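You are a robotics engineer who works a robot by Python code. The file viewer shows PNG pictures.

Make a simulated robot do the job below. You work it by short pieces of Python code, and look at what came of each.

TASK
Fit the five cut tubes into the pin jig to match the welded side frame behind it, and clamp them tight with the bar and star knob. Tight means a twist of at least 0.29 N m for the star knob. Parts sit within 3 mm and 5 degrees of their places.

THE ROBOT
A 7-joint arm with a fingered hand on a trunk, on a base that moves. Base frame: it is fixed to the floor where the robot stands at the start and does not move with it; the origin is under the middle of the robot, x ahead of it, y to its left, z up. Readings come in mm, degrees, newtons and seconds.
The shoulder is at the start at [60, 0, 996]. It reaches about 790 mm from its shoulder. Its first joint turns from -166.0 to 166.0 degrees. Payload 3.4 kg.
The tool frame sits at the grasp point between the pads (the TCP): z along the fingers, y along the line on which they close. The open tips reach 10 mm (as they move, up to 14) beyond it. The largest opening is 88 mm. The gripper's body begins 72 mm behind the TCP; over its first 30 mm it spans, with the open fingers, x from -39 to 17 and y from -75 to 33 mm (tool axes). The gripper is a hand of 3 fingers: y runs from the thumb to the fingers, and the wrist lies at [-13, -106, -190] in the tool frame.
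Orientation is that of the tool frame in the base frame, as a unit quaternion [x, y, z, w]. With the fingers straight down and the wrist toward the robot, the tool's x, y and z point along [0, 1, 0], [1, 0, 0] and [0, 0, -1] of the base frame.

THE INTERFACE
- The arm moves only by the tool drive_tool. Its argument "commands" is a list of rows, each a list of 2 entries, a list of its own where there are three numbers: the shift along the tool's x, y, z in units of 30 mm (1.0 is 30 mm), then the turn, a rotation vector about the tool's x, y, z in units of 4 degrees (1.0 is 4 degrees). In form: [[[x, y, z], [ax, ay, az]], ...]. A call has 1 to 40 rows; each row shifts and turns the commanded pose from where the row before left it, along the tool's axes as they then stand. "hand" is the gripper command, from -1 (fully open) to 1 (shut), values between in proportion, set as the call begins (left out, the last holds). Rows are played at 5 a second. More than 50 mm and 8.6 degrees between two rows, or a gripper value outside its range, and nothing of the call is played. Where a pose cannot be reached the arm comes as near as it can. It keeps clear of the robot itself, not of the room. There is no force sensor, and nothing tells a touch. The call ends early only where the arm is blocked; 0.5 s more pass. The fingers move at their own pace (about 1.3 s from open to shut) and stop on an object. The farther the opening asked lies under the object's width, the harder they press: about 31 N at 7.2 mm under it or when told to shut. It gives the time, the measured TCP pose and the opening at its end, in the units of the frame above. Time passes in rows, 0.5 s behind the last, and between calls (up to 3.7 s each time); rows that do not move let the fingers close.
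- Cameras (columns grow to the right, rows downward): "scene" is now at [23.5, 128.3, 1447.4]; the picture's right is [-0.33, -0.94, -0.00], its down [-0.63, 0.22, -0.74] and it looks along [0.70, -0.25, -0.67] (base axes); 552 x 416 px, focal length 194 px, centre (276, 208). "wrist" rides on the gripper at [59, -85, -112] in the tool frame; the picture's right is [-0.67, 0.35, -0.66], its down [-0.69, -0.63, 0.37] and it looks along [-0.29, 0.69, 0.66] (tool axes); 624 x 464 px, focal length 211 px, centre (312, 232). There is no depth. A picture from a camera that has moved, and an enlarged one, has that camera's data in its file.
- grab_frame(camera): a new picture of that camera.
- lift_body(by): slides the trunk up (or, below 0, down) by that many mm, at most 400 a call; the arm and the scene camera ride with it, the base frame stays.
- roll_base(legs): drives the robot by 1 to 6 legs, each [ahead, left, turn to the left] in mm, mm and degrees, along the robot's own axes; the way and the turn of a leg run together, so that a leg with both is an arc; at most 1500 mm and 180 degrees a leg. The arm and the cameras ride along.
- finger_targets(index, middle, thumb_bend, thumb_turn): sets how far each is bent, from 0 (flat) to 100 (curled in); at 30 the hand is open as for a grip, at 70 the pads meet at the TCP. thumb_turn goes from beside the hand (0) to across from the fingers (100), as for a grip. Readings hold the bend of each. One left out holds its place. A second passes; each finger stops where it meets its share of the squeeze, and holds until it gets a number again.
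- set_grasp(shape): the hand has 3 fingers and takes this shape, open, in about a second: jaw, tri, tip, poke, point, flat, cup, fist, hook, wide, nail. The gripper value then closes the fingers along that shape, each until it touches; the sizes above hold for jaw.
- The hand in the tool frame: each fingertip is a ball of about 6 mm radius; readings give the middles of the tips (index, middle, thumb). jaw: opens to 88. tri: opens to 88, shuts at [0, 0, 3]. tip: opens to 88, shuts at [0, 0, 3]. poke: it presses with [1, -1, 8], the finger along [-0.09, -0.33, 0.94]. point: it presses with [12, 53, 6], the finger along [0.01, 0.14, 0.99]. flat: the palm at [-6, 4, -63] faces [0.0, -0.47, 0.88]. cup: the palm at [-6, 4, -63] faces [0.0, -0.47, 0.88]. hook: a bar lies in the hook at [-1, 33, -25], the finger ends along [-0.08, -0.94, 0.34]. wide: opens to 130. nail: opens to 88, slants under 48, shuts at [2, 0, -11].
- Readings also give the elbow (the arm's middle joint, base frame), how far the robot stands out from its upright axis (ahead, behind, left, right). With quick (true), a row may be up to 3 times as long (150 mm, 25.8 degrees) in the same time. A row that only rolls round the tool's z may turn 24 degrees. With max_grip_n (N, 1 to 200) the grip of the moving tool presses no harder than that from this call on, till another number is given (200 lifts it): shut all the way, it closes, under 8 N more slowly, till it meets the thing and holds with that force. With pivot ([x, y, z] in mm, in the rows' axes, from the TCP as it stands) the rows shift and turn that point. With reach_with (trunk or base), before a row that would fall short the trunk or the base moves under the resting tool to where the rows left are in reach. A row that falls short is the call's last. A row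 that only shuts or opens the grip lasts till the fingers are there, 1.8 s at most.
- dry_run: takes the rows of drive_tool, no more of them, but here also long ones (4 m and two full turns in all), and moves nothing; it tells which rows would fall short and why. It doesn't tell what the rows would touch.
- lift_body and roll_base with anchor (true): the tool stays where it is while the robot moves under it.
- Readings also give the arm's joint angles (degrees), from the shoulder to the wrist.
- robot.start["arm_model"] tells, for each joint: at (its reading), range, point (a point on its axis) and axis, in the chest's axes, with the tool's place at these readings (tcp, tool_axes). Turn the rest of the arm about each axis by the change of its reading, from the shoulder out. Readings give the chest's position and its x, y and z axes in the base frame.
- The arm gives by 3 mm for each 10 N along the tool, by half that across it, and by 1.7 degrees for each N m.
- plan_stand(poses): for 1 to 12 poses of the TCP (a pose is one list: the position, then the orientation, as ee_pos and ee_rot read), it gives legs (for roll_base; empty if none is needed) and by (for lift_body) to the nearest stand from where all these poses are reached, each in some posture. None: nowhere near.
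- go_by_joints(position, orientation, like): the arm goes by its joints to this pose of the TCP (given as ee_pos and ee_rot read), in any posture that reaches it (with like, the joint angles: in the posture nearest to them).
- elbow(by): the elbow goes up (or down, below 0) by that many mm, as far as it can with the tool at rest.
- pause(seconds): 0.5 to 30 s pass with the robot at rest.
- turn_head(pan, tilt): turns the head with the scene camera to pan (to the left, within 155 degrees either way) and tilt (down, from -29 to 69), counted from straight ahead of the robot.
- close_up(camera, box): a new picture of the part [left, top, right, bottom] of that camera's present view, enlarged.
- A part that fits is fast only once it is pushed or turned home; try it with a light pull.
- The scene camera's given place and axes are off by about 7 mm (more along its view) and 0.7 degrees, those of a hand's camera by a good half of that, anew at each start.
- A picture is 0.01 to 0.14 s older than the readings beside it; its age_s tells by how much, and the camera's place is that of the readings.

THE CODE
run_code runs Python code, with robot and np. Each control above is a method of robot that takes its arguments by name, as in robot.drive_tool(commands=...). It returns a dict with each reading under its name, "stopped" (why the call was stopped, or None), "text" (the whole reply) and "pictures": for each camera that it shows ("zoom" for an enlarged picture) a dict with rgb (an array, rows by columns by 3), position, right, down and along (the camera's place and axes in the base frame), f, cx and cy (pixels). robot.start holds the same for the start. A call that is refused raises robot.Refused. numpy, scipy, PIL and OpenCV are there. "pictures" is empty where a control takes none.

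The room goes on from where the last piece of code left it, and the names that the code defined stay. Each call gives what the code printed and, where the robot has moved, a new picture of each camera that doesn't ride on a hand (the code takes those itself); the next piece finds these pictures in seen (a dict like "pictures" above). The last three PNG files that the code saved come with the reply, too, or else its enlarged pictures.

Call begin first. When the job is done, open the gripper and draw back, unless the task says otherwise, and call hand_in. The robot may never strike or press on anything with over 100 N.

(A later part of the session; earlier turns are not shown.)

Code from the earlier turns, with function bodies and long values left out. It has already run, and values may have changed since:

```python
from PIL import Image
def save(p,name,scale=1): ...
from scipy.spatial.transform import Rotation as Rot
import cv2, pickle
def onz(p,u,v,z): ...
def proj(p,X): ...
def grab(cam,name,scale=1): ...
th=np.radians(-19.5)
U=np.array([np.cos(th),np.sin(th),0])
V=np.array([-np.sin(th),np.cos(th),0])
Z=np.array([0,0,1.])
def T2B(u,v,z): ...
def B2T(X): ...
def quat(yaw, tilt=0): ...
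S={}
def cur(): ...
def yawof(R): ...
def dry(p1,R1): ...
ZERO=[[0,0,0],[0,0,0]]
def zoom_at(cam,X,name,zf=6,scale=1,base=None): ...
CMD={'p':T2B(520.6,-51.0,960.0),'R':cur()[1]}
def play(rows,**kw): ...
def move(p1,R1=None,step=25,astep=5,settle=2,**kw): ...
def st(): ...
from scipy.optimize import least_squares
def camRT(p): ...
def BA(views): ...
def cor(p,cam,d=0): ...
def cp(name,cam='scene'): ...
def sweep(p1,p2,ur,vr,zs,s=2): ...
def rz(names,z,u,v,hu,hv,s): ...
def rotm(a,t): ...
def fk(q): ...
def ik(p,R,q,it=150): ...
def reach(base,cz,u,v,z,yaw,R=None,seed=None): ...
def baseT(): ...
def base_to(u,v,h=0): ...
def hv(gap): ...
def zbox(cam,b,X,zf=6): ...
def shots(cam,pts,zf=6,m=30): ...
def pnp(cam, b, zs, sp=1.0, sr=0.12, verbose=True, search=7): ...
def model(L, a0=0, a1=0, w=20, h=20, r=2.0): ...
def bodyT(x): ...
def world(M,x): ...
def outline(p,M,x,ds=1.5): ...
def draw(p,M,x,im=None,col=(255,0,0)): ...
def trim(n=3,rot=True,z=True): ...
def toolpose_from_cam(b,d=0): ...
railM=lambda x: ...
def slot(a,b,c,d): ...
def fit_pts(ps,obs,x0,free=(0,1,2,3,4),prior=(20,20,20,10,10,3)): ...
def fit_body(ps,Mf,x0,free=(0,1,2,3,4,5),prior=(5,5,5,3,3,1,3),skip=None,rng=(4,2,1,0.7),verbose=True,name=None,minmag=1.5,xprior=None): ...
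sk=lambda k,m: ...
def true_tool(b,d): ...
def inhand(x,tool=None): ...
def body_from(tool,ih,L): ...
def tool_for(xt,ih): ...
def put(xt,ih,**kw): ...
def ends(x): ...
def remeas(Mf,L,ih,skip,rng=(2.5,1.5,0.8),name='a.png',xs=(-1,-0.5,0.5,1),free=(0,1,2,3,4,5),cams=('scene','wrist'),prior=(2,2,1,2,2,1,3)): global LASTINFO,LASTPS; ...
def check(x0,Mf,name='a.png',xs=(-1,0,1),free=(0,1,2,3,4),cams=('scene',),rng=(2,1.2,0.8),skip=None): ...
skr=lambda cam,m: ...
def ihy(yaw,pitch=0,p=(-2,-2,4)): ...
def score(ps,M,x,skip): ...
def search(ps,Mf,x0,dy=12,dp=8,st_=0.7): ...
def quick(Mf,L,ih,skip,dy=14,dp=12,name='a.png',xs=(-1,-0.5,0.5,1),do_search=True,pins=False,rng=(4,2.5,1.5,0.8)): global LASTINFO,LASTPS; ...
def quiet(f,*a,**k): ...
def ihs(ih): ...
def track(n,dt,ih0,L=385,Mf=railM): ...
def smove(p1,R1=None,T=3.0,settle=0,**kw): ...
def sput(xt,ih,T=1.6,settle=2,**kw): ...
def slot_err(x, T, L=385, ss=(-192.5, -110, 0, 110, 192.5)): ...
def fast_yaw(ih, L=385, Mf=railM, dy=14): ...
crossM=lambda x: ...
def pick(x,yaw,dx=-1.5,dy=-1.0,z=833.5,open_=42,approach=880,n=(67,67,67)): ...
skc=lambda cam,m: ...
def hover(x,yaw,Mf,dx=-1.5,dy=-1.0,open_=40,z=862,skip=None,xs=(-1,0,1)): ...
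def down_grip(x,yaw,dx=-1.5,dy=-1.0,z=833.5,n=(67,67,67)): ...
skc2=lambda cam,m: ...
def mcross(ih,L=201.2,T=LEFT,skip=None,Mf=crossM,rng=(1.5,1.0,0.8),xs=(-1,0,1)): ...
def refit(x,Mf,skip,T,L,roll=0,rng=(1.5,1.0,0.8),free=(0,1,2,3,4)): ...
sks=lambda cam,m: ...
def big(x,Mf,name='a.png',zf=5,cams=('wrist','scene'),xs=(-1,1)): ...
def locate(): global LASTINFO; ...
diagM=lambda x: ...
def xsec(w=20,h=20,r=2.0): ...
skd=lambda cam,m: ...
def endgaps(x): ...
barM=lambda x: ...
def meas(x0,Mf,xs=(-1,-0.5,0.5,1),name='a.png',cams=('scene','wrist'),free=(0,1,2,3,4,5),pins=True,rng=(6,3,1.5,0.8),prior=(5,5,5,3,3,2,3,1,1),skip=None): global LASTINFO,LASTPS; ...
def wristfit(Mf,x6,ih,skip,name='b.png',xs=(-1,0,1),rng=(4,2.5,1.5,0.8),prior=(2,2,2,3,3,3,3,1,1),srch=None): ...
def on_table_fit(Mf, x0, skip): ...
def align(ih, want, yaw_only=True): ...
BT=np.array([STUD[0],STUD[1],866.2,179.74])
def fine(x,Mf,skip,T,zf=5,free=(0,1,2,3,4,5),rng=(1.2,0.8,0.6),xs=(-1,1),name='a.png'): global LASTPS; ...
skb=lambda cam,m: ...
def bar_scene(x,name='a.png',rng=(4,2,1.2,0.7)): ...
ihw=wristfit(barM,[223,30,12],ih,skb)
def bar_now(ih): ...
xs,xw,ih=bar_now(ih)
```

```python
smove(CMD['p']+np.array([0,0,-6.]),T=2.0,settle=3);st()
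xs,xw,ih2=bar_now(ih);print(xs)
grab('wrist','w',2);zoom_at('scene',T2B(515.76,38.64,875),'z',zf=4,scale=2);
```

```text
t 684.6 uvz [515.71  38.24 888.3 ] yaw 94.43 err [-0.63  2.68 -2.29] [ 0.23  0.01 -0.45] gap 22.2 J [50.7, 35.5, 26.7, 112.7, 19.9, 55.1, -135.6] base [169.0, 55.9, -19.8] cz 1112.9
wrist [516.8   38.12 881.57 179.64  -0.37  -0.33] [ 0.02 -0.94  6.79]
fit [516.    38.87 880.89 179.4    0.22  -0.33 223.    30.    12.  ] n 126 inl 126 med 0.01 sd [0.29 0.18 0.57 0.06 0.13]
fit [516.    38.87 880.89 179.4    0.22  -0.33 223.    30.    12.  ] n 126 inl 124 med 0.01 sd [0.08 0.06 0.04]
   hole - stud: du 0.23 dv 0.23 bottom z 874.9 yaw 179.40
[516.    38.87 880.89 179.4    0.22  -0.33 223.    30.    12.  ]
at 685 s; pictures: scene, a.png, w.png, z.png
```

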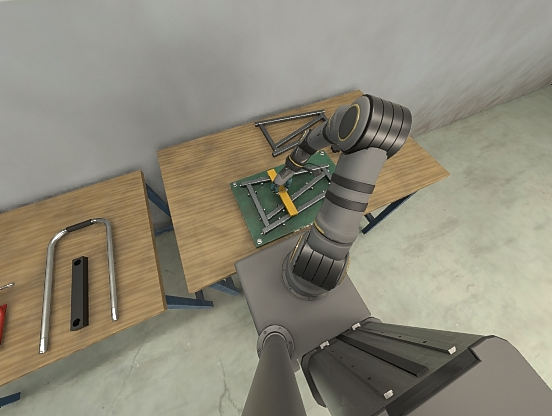

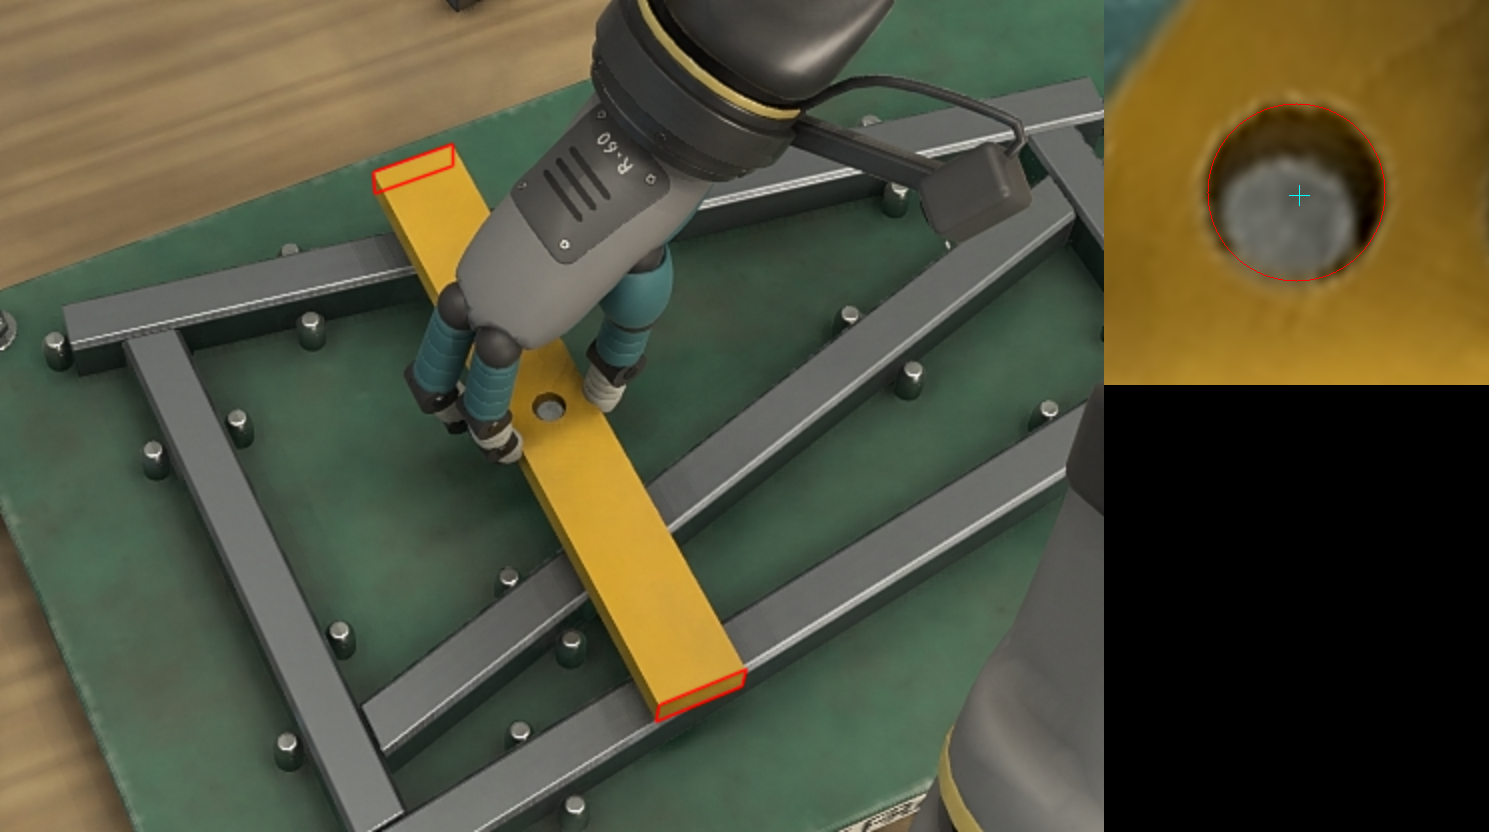

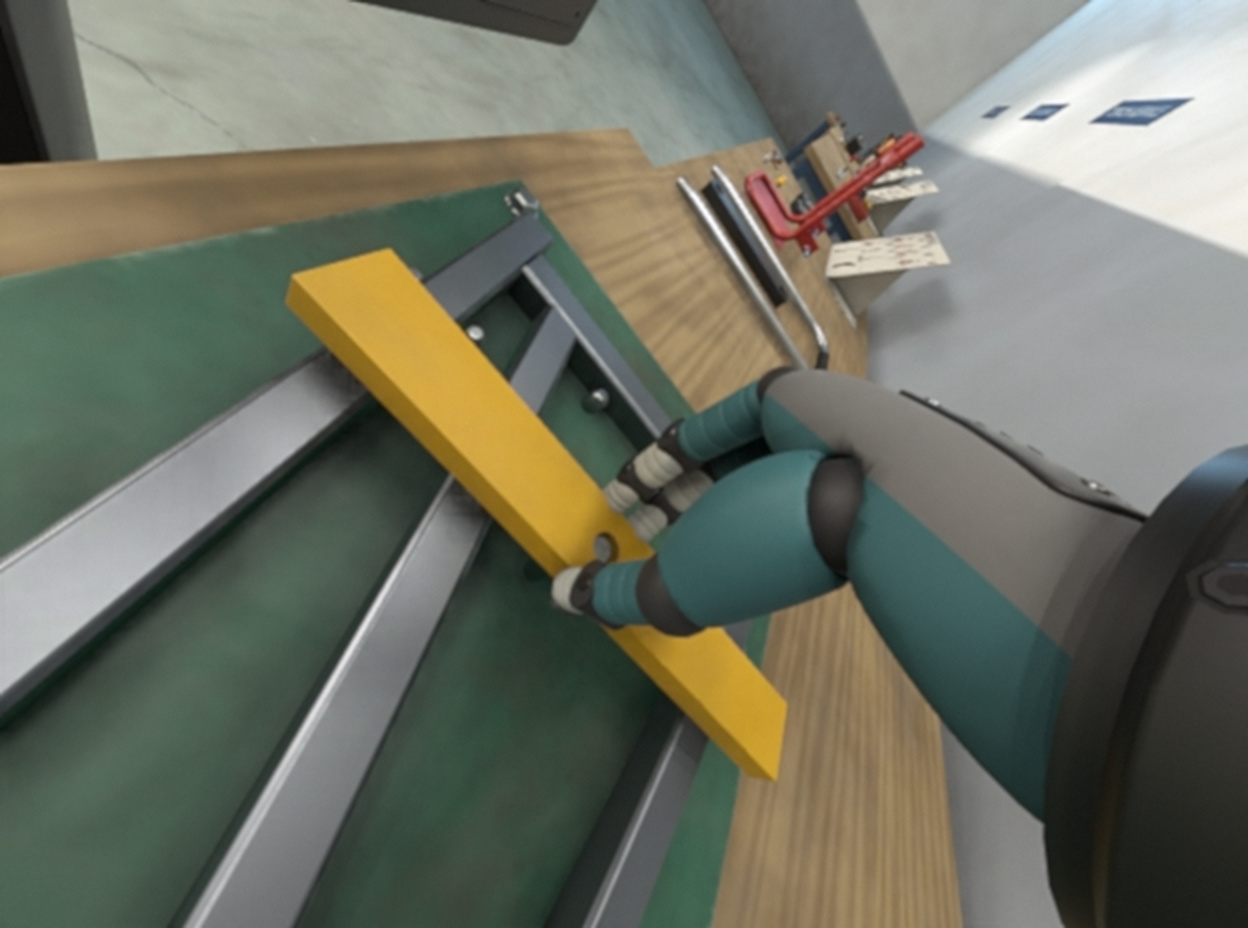

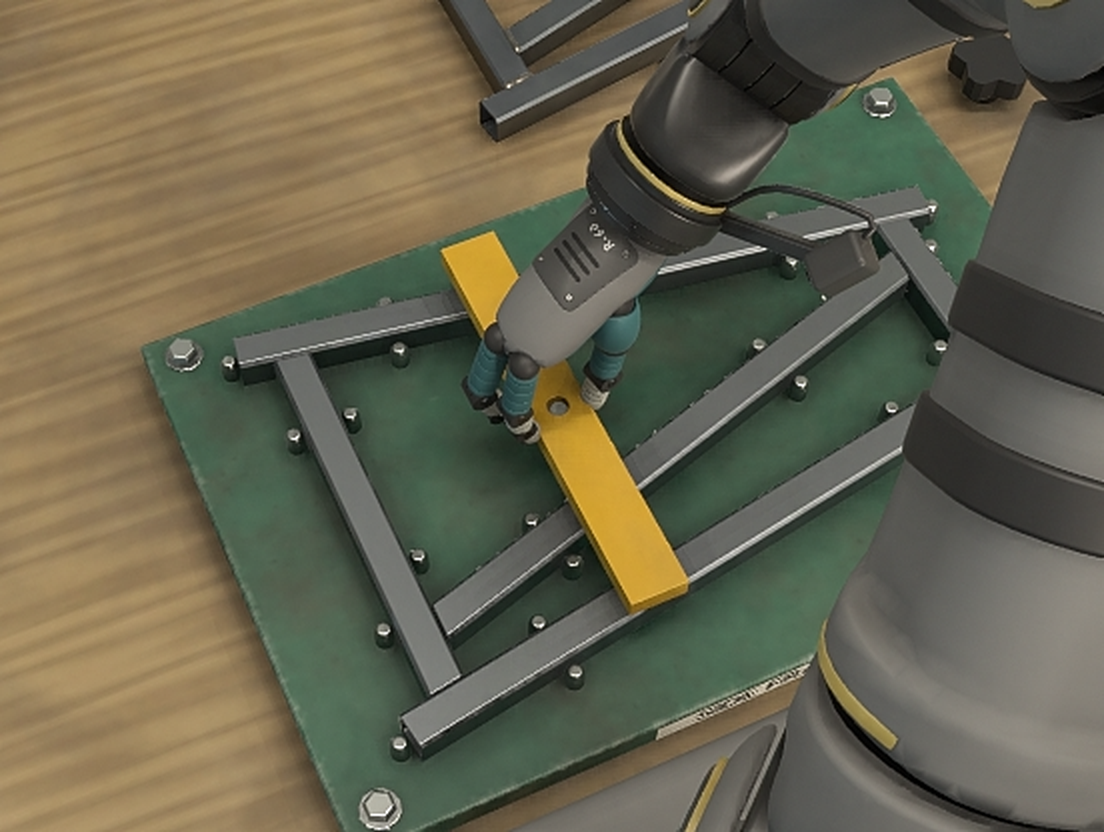

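```python
smove(CMD['p']+np.array([0,0,-10.]),T=3.0,settle=3);st()
xs,xw,ih2=bar_now(ih);print(xs)
```

```text
t 688.3 uvz [515.49  38.27 879.9 ] yaw 94.31 err [-0.85  2.71 -0.69] [ 0.28 -0.21 -0.56] gap 22.2 J [50.6, 37.0, 26.3, 112.4, 19.5, 53.9, -136.1] base [169.0, 56.0, -19.8] cz 1112.9
wrist [516.56  37.9  871.99 179.11   0.09  -0.43] [ 0.1  -0.96  6.82]
fit [515.95  38.   871.79 178.9    0.64  -0.43 223.    30.    12.  ] n 126 inl 122 med 0.01 sd [0.29 0.18 0.57 0.06 0.13]
fit [515.94  38.   871.79 178.9    0.64  -0.43 223.    30.    12.  ] n 126 inl 122 med 0.02 sd [0.08 0.06 0.04]
   hole - stud: du 0.18 dv -0.64 bottom z 865.8 yaw 178.90
[515.94  38.   871.79 178.9    0.64  -0.43 223.    30.    12.  ]
at 688 s; pictures: scene, a.png
```

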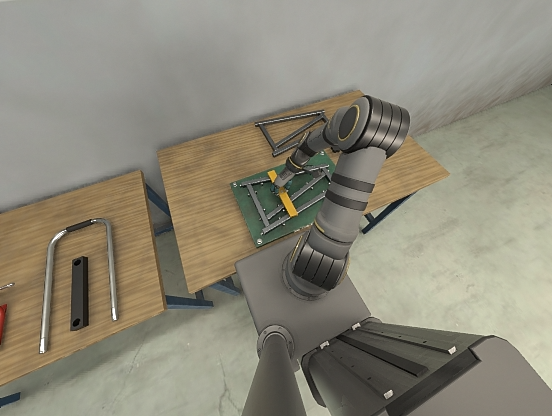

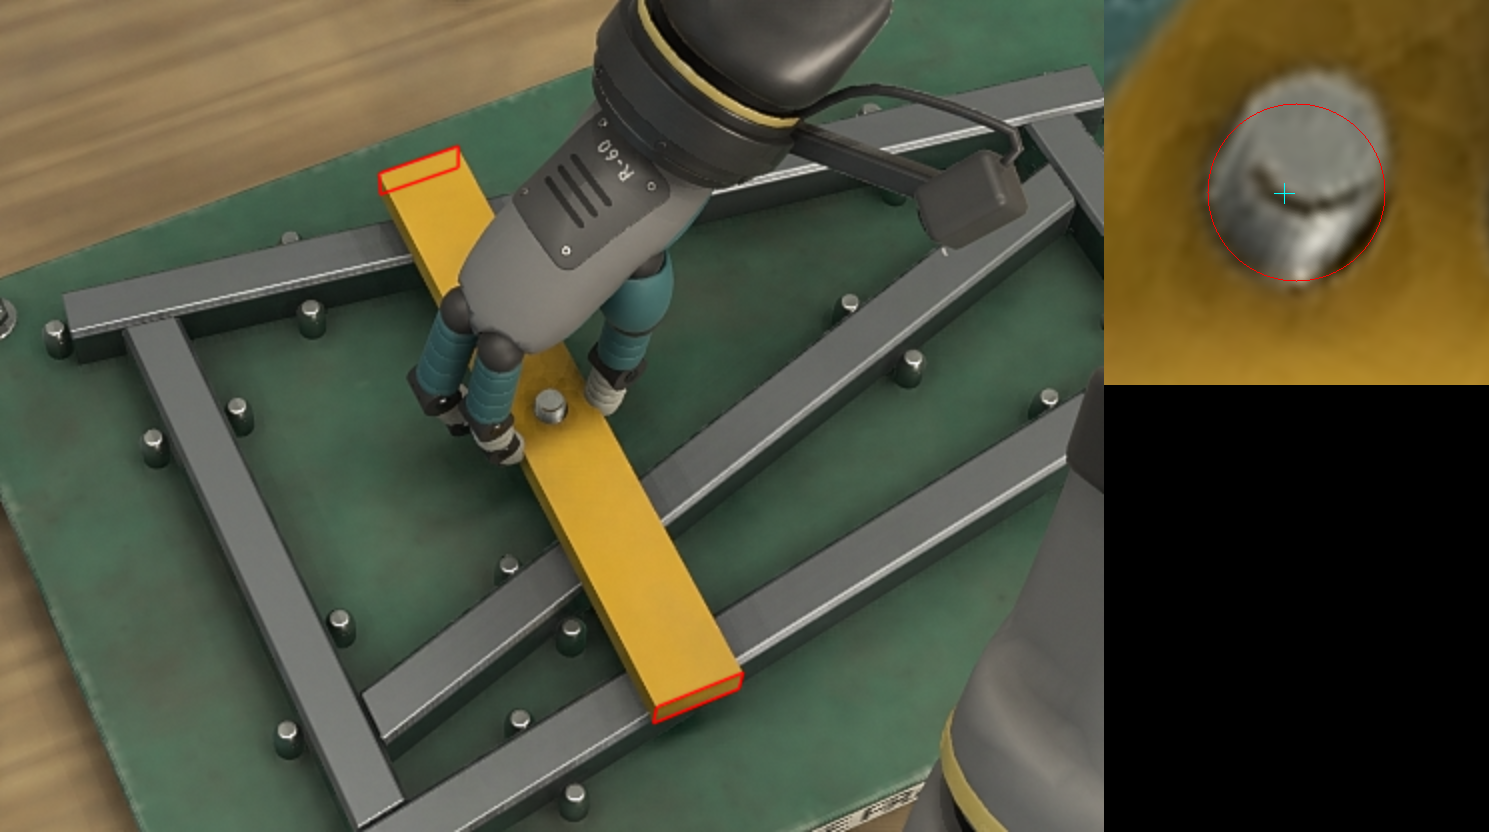

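```python
Rn=Rot.from_rotvec([0,0,np.radians(1.6)])*CMD['R']
smove(CMD['p']+np.array([0,0,-2.5]),Rn,T=2.0,settle=2);st()
smove(CMD['p']+np.array([0,0,-3.5]),T=2.0,settle=3);st()
xs,xw,ih2=bar_now(ih);print(xs)
```

```text
t 690.8 uvz [515.75  38.15 875.6 ] yaw 96.39 err [-0.6   2.59 -2.49] [ 0.42  0.08 -0.09] gap 22.2 J [49.9, 38.2, 26.2, 111.5, 18.3, 54.5, -136.7] base [169.0, 56.0, -19.8] cz 1112.9
t 693.5 uvz [514.87  37.94 874.4 ] yaw 96.39 err [-1.48  2.38 -0.19] [ 0.42  0.08 -0.09] gap 21.7 J [49.9, 38.6, 26.1, 111.4, 18.2, 54.2, -136.8] base [169.0, 55.9, -19.8] cz 1112.9
wrist [ 516.55   38.12  866.73 -179.13   -0.23   -0.59] [ 0.24 -0.91  6.35]
fit [ 516.     38.3   866.61 -179.33    0.18   -0.59  223.     30.     12.  ] n 126 inl 122 med 0.03 sd [0.29 0.18 0.57 0.06 0.14]
fit [ 516.01   38.3   866.61 -179.33    0.18   -0.59  223.     30.     12.  ] n 126 inl 122 med 0.02 sd [0.08 0.06 0.05]
   hole - stud: du 0.24 dv -0.34 bottom z 860.6 yaw -179.33
[ 516.01   38.3   866.61 -179.33    0.18   -0.59  223.     30.     12.  ]
at 694 s; pictures: scene, a.png
```

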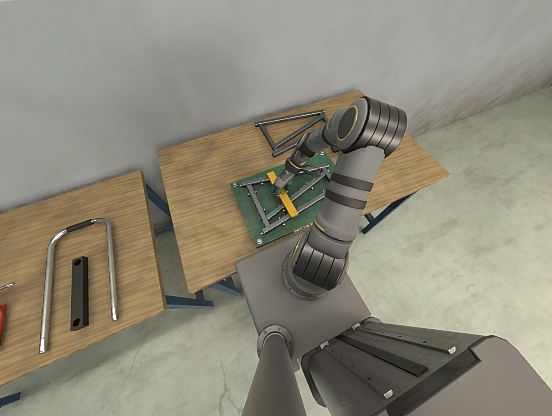

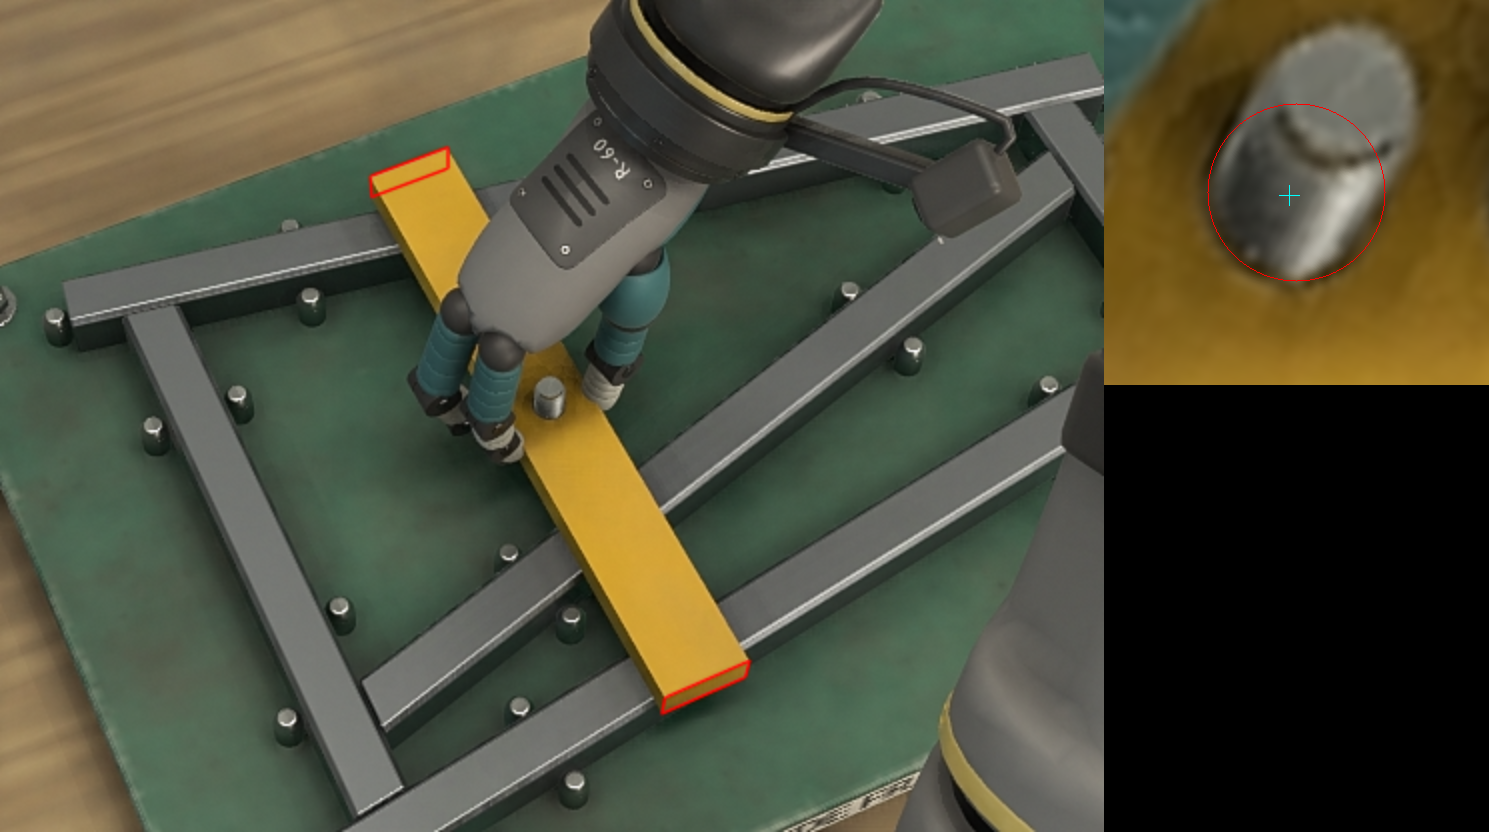

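```python
play([ZERO]*6,hand=hv(52));st()
smove(CMD['p']+np.array([0,0,70.]),T=3.0,settle=2);st()
grab('wrist','w',2);zoom_at('scene',T2B(515.76,38.64,875),'z',zf=4,scale=2);
```

```text
t 695.0 uvz [516.04  37.93 872.4 ] yaw 96.39 err [-0.31  2.37 -2.19] [ 0.42  0.08 -0.09] gap 52.1 J [49.9, 38.8, 26.0, 111.4, 18.2, 54.0, -136.8] base [169.0, 55.9, -19.8] cz 1112.9
t 698.5 uvz [515.43  38.14 943.1 ] yaw 96.39 err [-0.91  2.58 -1.49] [ 0.42  0.08 -0.09] gap 52.1 J [52.2, 27.2, 28.8, 112.1, 20.8, 63.8, -133.9] base [169.0, 56.0, -19.8] cz 1112.9
at 699 s; pictures: scene, w.png, z.png
```

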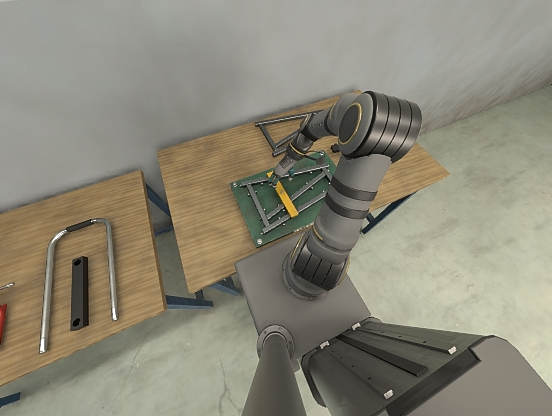

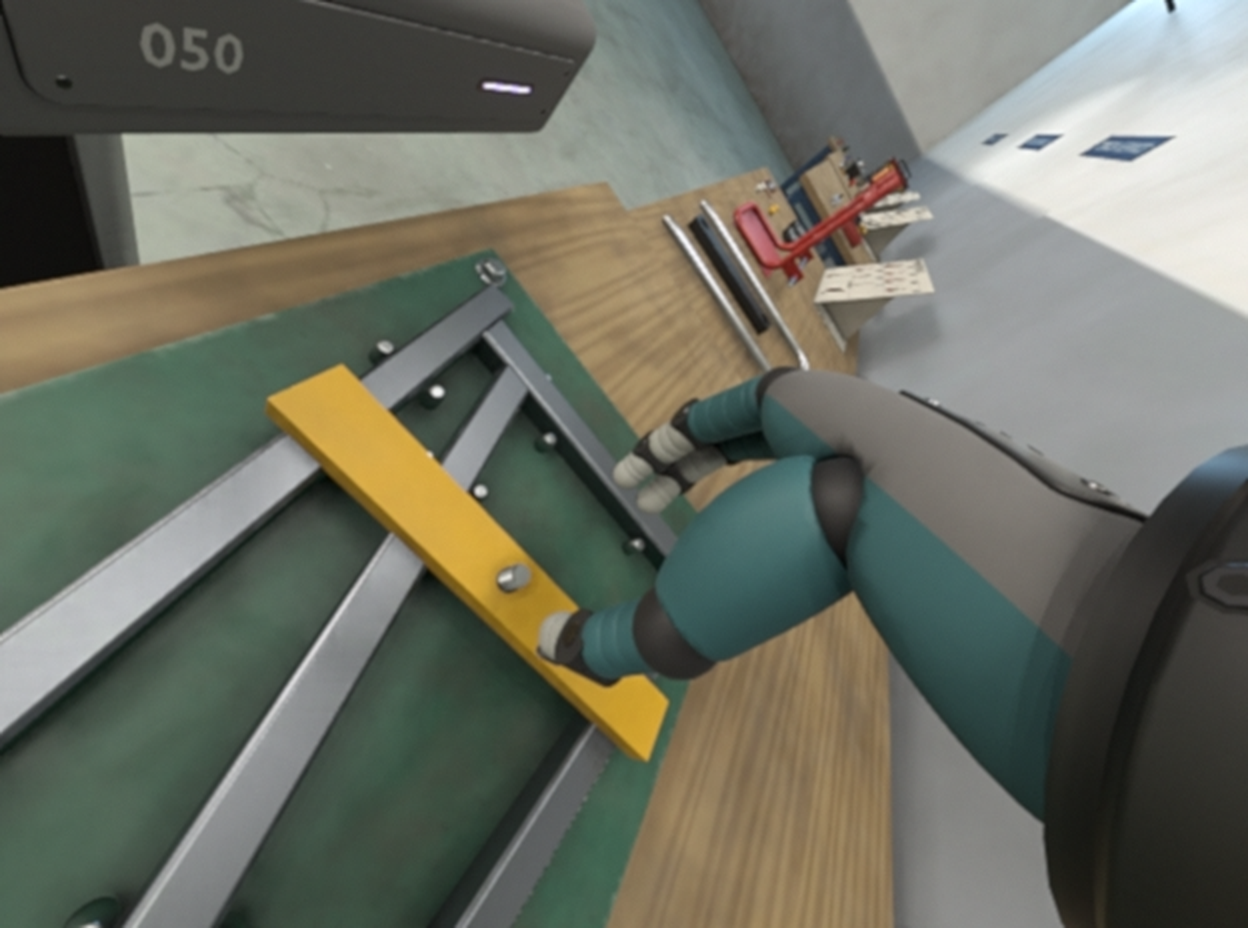

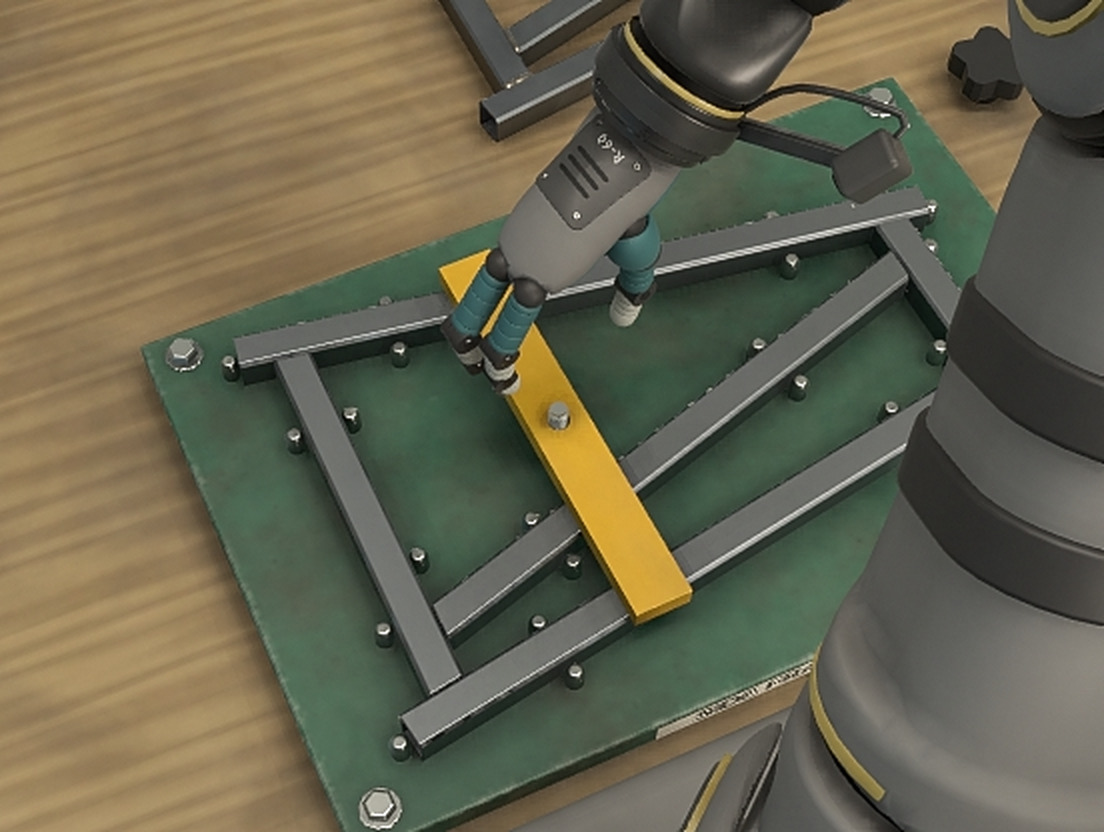

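```python
def track(base,u,v,z,yaws,seed=None,cz=1113):
    Rb=Rot.from_euler('z',th+np.radians(base[2]));c=T2B(base[0],base[1],cz)
    p=Rb.inv().apply(T2B(u,v,z)-c);out=[];q=seed
    for yw in yaws:
        R=(Rb.inv()*quat(yw)).as_matrix();w=p+R@[-13,-106,-190]-[60,0,0]
        if q is None:q=[-np.degrees(np.arctan2(w[1],w[0])),30,0,90,0,40,-(yw-base[2])]
        q,e=ik(p,R,q,it=60);out.append((yw,e,np.linalg.norm(w),q.copy()))
    return out
for base in [(140,109,0),(140,40,0),(100,40,0),(60,40,0),(140,-40,0),(100,-40,0),(180,40,0)]:
    a=track(base,515.8,38.6,893,np.arange(0,181,12));b=track(base,515.8,38.6,893,np.arange(0,-181,-12))
    ok=[o for o in b[::-1]+a[1:] if o[1]<0.5]
    print(base,ok[0][0],ok[-1][0])
    for o in (b[::-1]+a[1:])[::3]: print('    ',o[0],'%.1f %d'%o[1:3],np.round(o[3]))
```

```text
(140, 109, 0) -180 180
     -180 0.0 426 [ 54.  63.  63.  99. 134. -94.  27.]
     -144 0.0 395 [ 43.  50.  53. 108. 128. -88.   0.]
     -108 0.0 339 [ 37.  37.  47. 122. 117. -73. -21.]
     -72 0.0 273 [ 36.  23.  42. 138.  99. -52. -36.]
     -36 18.2 225 [ 44.  14.  39. 147.  61. -29. -38.]
     0 13.4 227 [ 81.  21.  58. 147.   3. -13. -33.]
     36 0.0 279 [ 98.  46.  69. 137. -26.  14. -52.]
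     72 0.0 344 [ 92.  61.  71. 121. -29.  44. -80.]
     108 0.0 398 [  78.   66.   69.  107.  -31.   69. -105.]
     144 0.0 428 [  65.   67.   66.   98.  -37.   86. -128.]
     180 0.0 426 [  56.   66.   65.   99.  -48.   96. -151.]
(140, 40, 0) -180 180
     -180 0.0 423 [ 48.  67.  67. 100. 135. -94.  38.]
     -144 0.0 401 [ 35.  53.  56. 106. 131. -90.   9.]
     -108 0.0 353 [ 19.  36.  40. 119. 127. -73. -17.]
     -72 0.0 288 [  0.  21.  20. 134. 115. -50. -35.]
     -36 7.1 230 [ -2.  12.  11. 147.  79. -29. -36.]
     0 49.1 212 [ 23.   9.  19. 147.  -1. -17.  -4.]
     36 0.0 250 [ 51.  17.  34. 143. -91. -21.  39.]
     72 0.0 315 [  26.   23.    6.  128. -126.  -45.   43.]
     108 0.0 375 [ -10.   35.  -28.  113. -131.  -71.   23.]
     144 0.0 413 [ -34.   52.  -52.  102. -132.  -89.   -5.]
     180 0.0 423 [ -50.   66.  -66.  100. -135.  -94.  -35.]
(100, 40, 0) -180 180
     -180 0.0 462 [ 41.  70.  64.  87. 135. -98.  34.]
     -144 0.0 440 [ 29.  57.  52.  94. 131. -93.   5.]
     -108 0.0 391 [ 13.  39.  33. 109. 128. -75. -22.]
     -72 0.0 326 [-13.  25.   4. 125. 121. -47. -43.]
     -36 0.0 268 [-26.  18. -16. 139.  85. -22. -41.]
     0 0.0 252 [ 13.  15.  10. 143.  -0. -14.  -4.]
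     36 0.0 288 [  53.   25.   39.  134. -103.  -15.   51.]
     72 0.0 353 [  17.   28.   -0.  119. -125.  -48.   47.]
     108 0.0 413 [ -13.   43.  -32.  102. -127.  -76.   25.]
     144 0.0 453 [ -29.   57.  -49.   90. -131.  -94.   -1.]
     180 0.0 462 [ -43.   68.  -63.   87. -135.  -98.  -31.]
(60, 40, 0) -180 180
     -180 0.0 502 [-34.  71. -59.  72.  44. 102. 155.]
     -144 0.0 480 [-47.  71. -63.  81.  33.  89. 126.]
     -108 0.0 429 [-64.  72. -71.  98.  34.  68.  96.]
     -72 0.0 364 [-77.  73. -76. 116.  48.  44.  55.]
     -36 0.0 308 [-71.  48. -66. 130.  75.  11. -13.]
     0 0.0 291 [ 10.  20.   7. 134.   1. -11.  -5.]
     36 0.0 327 [ 71.  48.  63. 125. -53.  12. -10.]
     72 0.0 391 [ 73.  72.  74. 109. -43.  45. -60.]
     108 0.0 452 [ 58.  72.  69.  91. -31.  69. -97.]
     144 0.0 492 [  42.   71.   62.   76.  -32.   89. -126.]
     180 0.0 502 [  32.   71.   58.   72.  -43.  101. -152.]
(140, -40, 0) -180 180
     -180 0.0 432 [-59.  66. -65.  97.  51.  98. 156.]
     -144 0.0 423 [-70.  67. -67. 100.  39.  88. 131.]
     -108 0.0 384 [-85.  67. -71. 111.  34.  70. 106.]
     -72 0.0 323 [-100.   67.  -75.  126.   40.   48.   74.]
     -36 0.0 259 [-103.   50.  -73.  141.   49.   15.   31.]
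     0 25.9 221 [-69.  16. -50. 147.   5. -15.  18.]
     36 0.0 239 [-30.  15. -28. 146. -66. -28.  39.]
     72 0.0 298 [ -26.   24.  -32.  132. -102.  -49.   39.]
     108 0.0 362 [ -34.   38.  -41.  116. -117.  -72.   26.]
     144 0.0 411 [ -43.   50.  -49.  103. -127.  -88.    5.]
     180 0.0 432 [ -56.   62.  -60.   97. -134.  -95.  -21.]
(100, -40, 0) -180 180
     -180 0.0 471 [-51.  68. -61.  84.  50. 101. 159.]
     -144 0.0 460 [-61.  69. -64.  88.  37.  91. 134.]
     -108 0.0 419 [-76.  68. -69. 101.  32.  72. 106.]
     -72 0.0 358 [-90.  67. -73. 117.  36.  47.  75.]
     -36 0.0 294 [-91.  49. -68. 133.  39.  14.  37.]
     0 0.0 260 [-53.  20. -39. 141.  -1. -12.  22.]
     36 0.0 279 [-10.  18.  -9. 137. -72. -23.  44.]
     72 0.0 337 [ -11.   27.  -17.  123. -109.  -46.   47.]
     108 0.0 402 [ -26.   41.  -34.  106. -120.  -73.   31.]
     144 0.0 450 [ -37.   55.  -46.   91. -127.  -91.    9.]
     180 0.0 471 [ -49.   65.  -57.   84. -134.  -98.  -18.]
(180, 40, 0) -180 180
     -180 0.0 383 [ 54.  66.  70. 111. 134. -91.  42.]
     -144 0.0 362 [ 41.  52.  61. 116. 130. -87.  15.]
     -108 0.0 315 [ 33.  39.  56. 128. 120. -77.  -8.]
     -72 0.0 251 [ 34.  26.  56. 143. 104. -61. -24.]
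     -36 99.0 191 [ 44.   6.  59. 147.  79. -33. -35.]
     0 168.4 173 [ 26.  -7.  21. 147. -17. -16.  14.]
     36 45.2 213 [ 26.   9.   5. 147. -85. -30.  34.]
     72 0.0 278 [  17.   18.   -5.  137. -121.  -46.   35.]
     108 0.0 336 [ -12.   30.  -31.  123. -132.  -68.   19.]
     144 0.0 374 [ -39.   49.  -55.  113. -132.  -86.   -8.]
     180 0.0 383 [ -57.   64.  -68.  111. -134.  -91.  -38.]
at 699 s; pictures: none, as the robot has not moved
```

```python
smove(T2B(560,0,975),quat(70),T=3,hand=hv(88));st()
base_to(140,-110)
print(dry(T2B(648,-312,930),quat(50))['text'])
```

```text
t 702.1 uvz [557.55   2.77 973.5 ] yaw 69.88 err [-2.45  2.77 -1.5 ] [-0.   -0.23 -0.12] gap 82.7 J [53.6, 25.8, 25.5, 106.5, 29.9, 60.4, -117.3] base [169.0, 56.0, -19.8] cz 1112.9
base [ 139.1 -110.6    0.1] ee-cmd [-1.38  0.7   0.1 ] dyaw -0.42
every row is in reach
fingertips at the last pose, as now bent (base frame): [[547.0, -482.0, 927.0], [555.0, -493.0, 925.0], [465.0, -536.0, 928.0]]
at 705 s; pictures: scene
```

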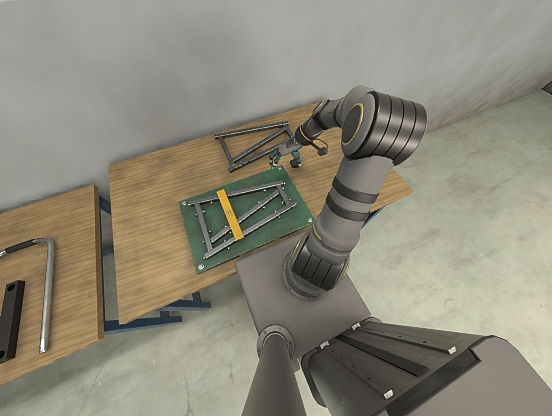

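```python
smove(T2B(648,-312,905),quat(50),T=3.5,settle=3);st()
K0=T2B(648,-312,842)
tool=locate();print(B2T(tool[0]),yawof(tool[1]))
b,d=LASTINFO['scene'];pS=cor(zbox('scene',cor(b,'scene',d),K0,6),'scene',d)
b,d=LASTINFO['wrist'];pW=cor(zbox('wrist',cor(b,'wrist',d),K0,5),'wrist',d)
save(pS,'a.png',2);save(pW,'b.png',2);grab('wrist','w',2);
```

```text
t 708.8 uvz [ 648.25 -312.64  904.1 ] yaw 49.65 err [ 0.25 -0.64 -0.9 ] [ 0.32 -0.17 -0.34] gap 82.7 J [48.8, 50.8, 18.0, 78.4, 29.4, 54.0, -105.0] base [94.2, -150.7, -19.4] cz 1112.1
scene pins 16 med err 0.12 max 0.48 shift uvz [0.38 0.8  0.7 ] rot [ 0.01  0.06 -0.04]
wrist pins 3 med err 0.11 max 0.18 shift uvz [ 0.97  0.31 -0.39] rot [-0.01 -0.05  0.03]
[ 648.79 -312.44  903.39] 49.60081291277156
at 709 s; pictures: scene, a.png, b.png, w.png
```

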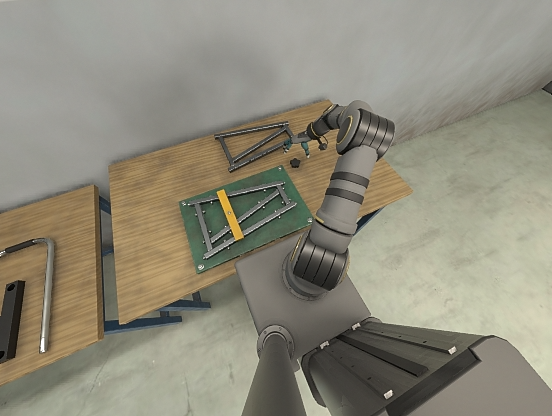

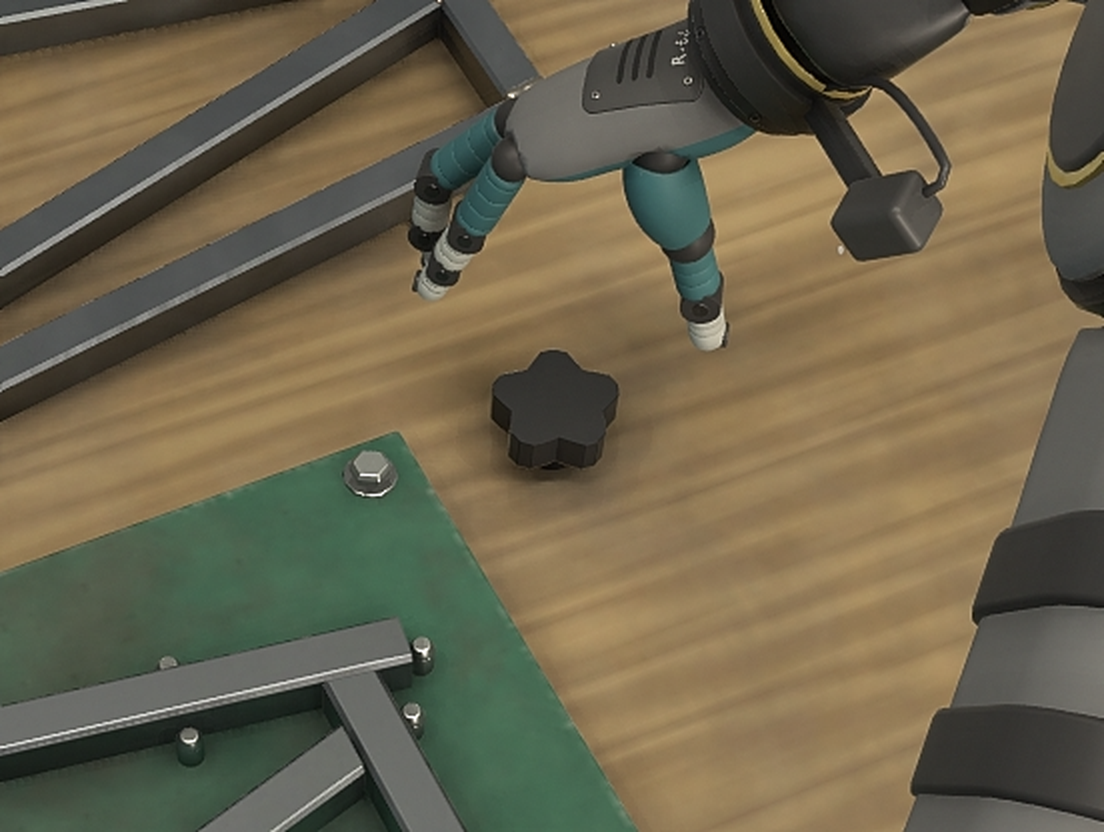

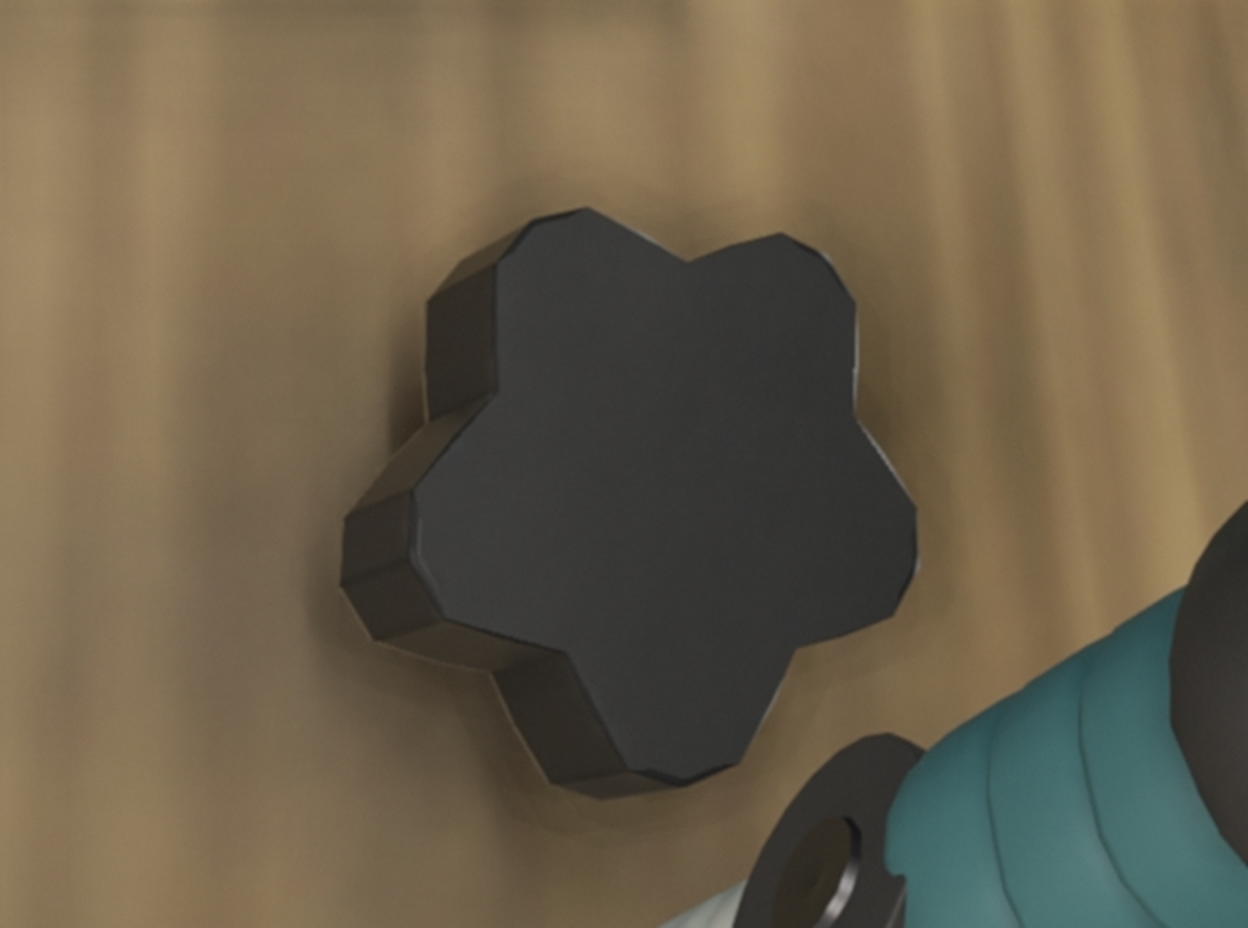

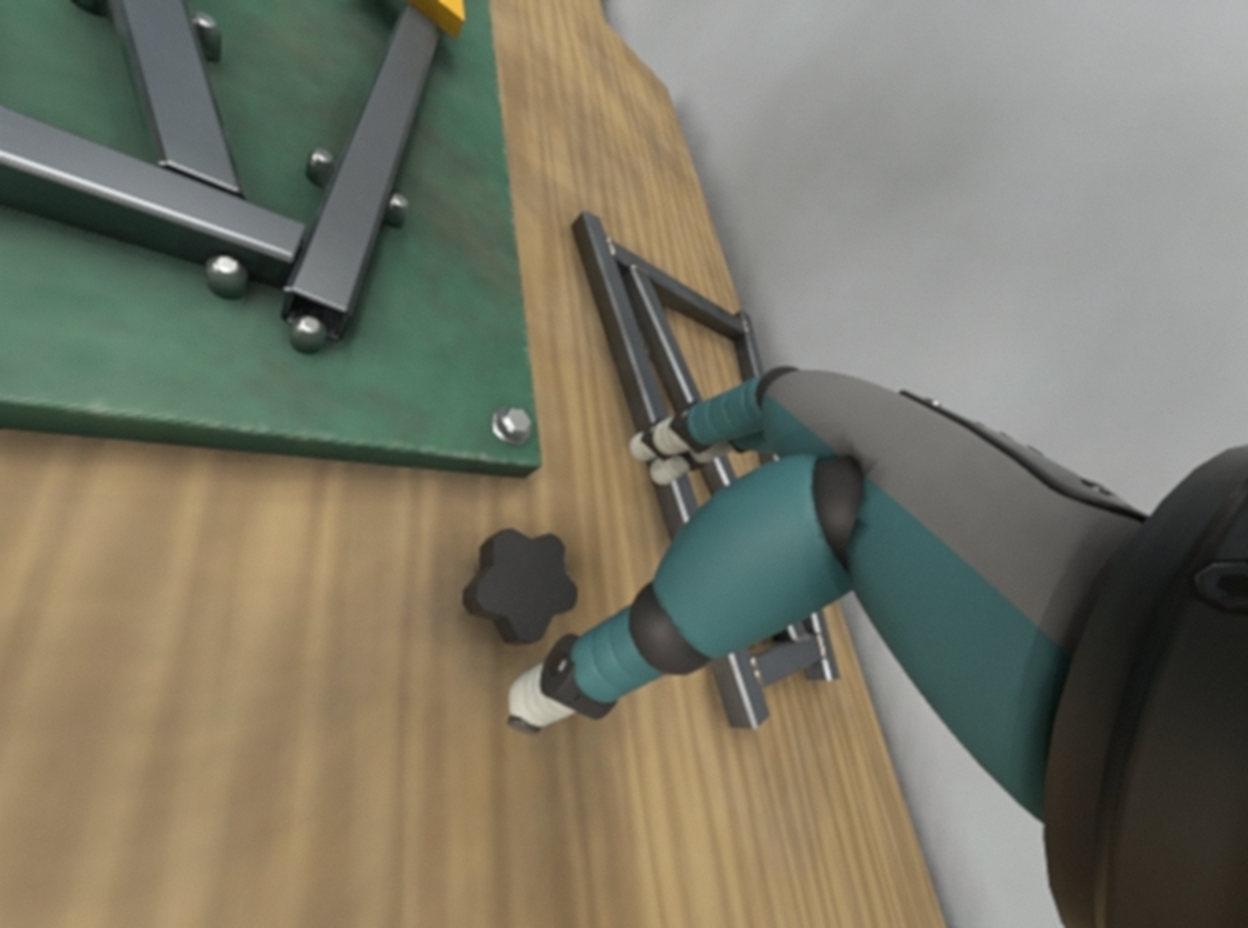

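```python
def starM(R=25,rs=24,a_s=14,rv=18,h=14):
    pts=[]
    for k in range(5):
        for r_,a in ((R,0),(rs,a_s),(rv,36),(rs,72-a_s)):
            pts.append([r_*np.cos(np.radians(72*k+a)),r_*np.sin(np.radians(72*k+a))])
    pts=np.array(pts)
    return np.r_[np.c_[pts,np.zeros(20)],np.c_[pts,-h*np.ones(20)]]   # origin: centre of the top face
top=np.array([(688,262),(780,234),(827,256),(856,304),(858,420),(915,510),(917,568),(893,615),(796,648),(740,763),(682,783),(627,768),(568,653),(445,620),(413,556),(414,490),(495,392),(497,264),(533,222),(586,208)])/2
P=np.array([B2T(onz(pW,*q,848.5)) for q in top]);c=P.mean(0);print(c)
print(np.c_[np.hypot(*(P-c)[:,:2].T),np.degrees(np.arctan2((P-c)[:,1],(P-c)[:,0]))])
bot={17:(428,303),16:(427,420),15:(344,519),14:(341,586),13:(373,638),12:(493,672),11:(550,781),10:(603,798)}
im=cv2.resize((np.clip(pS['rgb'][160:250,230:325].astype(float)*2.5,0,255)).astype(np.uint8),None,fx=10,fy=10,interpolation=cv2.INTER_CUBIC);Image.fromarray(im).save('a.png')
```

```text
[ 650.39 -314.06  848.5 ]
[[  17.99   82.86]
 [  23.65   59.24]
 [  24.87   47.09]
 [  23.79   35.02]
 [  18.32    9.61]
 [  23.64  -13.14]
 [  24.69  -24.96]
 [  23.76  -36.37]
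 [  17.86  -60.48]
 [  23.76  -84.53]
 [  24.48  -97.42]
 [  23.72 -109.3 ]
 [  17.88 -132.4 ]
 [  23.89 -156.54]
 [  24.56 -169.32]
 [  23.77  179.17]
 [  18.2   155.77]
 [  23.79  131.1 ]
 [  24.67  119.52]
 [  23.8   107.5 ]]
at 709 s; pictures: a.png
```

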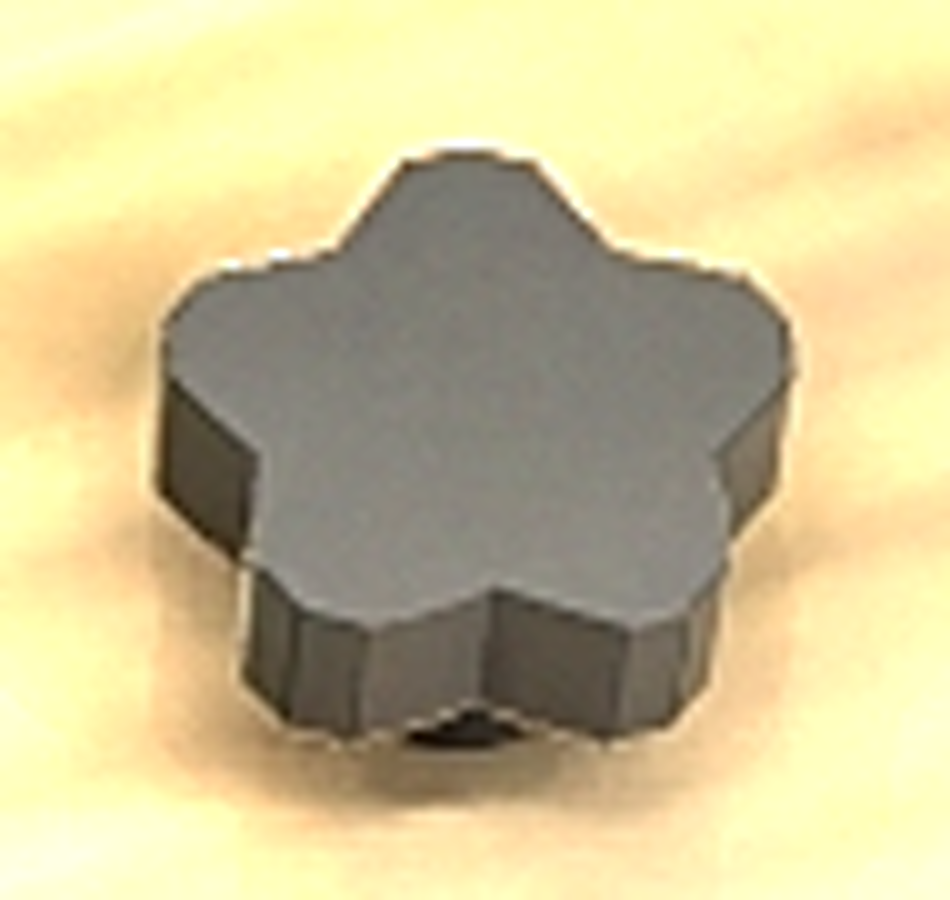

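```python
sc=lambda x,y:(230+x/10,160+y/10)
# index 0 = tip at yaw 47; indices run counter-clockwise
obs=[]
for j,q in enumerate(top): obs.append((1,(2-j)%20,q))
for j,q in bot.items(): obs.append((1,20+(2-j)%20,np.array(q)/2))
# scene: lobe -25 is at top (index 16), lobe 47 at left(0), lobe 119 lower left(4), lobe 191 lower right(8), lobe -97 right(12)
for i,q in {16:(468,148),17:(402,163),15:(535,163),18:(338,250),14:(608,250),2:(260,452),10:(718,455),6:(492,588),26:(484,704),5:(368,625),25:(360,740),7:(630,626),27:(617,742),4:(298,610),24:(290,724),1:(167,367),21:(157,487),11:(792,370),13:(742,275),19:(205,275)}.items(): obs.append((0,i,sc(*q)))
PS=[pS,pW]
def res(y):
    M=starM(y[4],y[5],12,y[6],y[7]);W=world(M,np.r_[y[:4],0,0]);o=[]
    for k,i,q in obs:
        p=PS[k];o.append((proj(p,W[i])-np.array(q))*((W[i]-p['position'])@p['along'])/p['f'])
    return np.concatenate(o)
s=least_squares(res,[650,-314,848.5,47,25,24,18,14]);print(s.x,np.abs(s.fun).max(),s.fun.std())
KN=s.x.copy()
# hub bottom near edge
q=sc(468,748);X=B2T(onz(pS,*q,820.2));print(X,np.hypot(*(X[:2]-KN[:2])))
```

```text
[ 650.44 -314.02  848.3    47.31   24.71   23.76   18.01   13.32] 0.6257971372902623 0.190497145790318
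[ 640.56 -310.41  820.2 ] 10.523093045470686
at 709 s; pictures: none, as the robot has not moved
```

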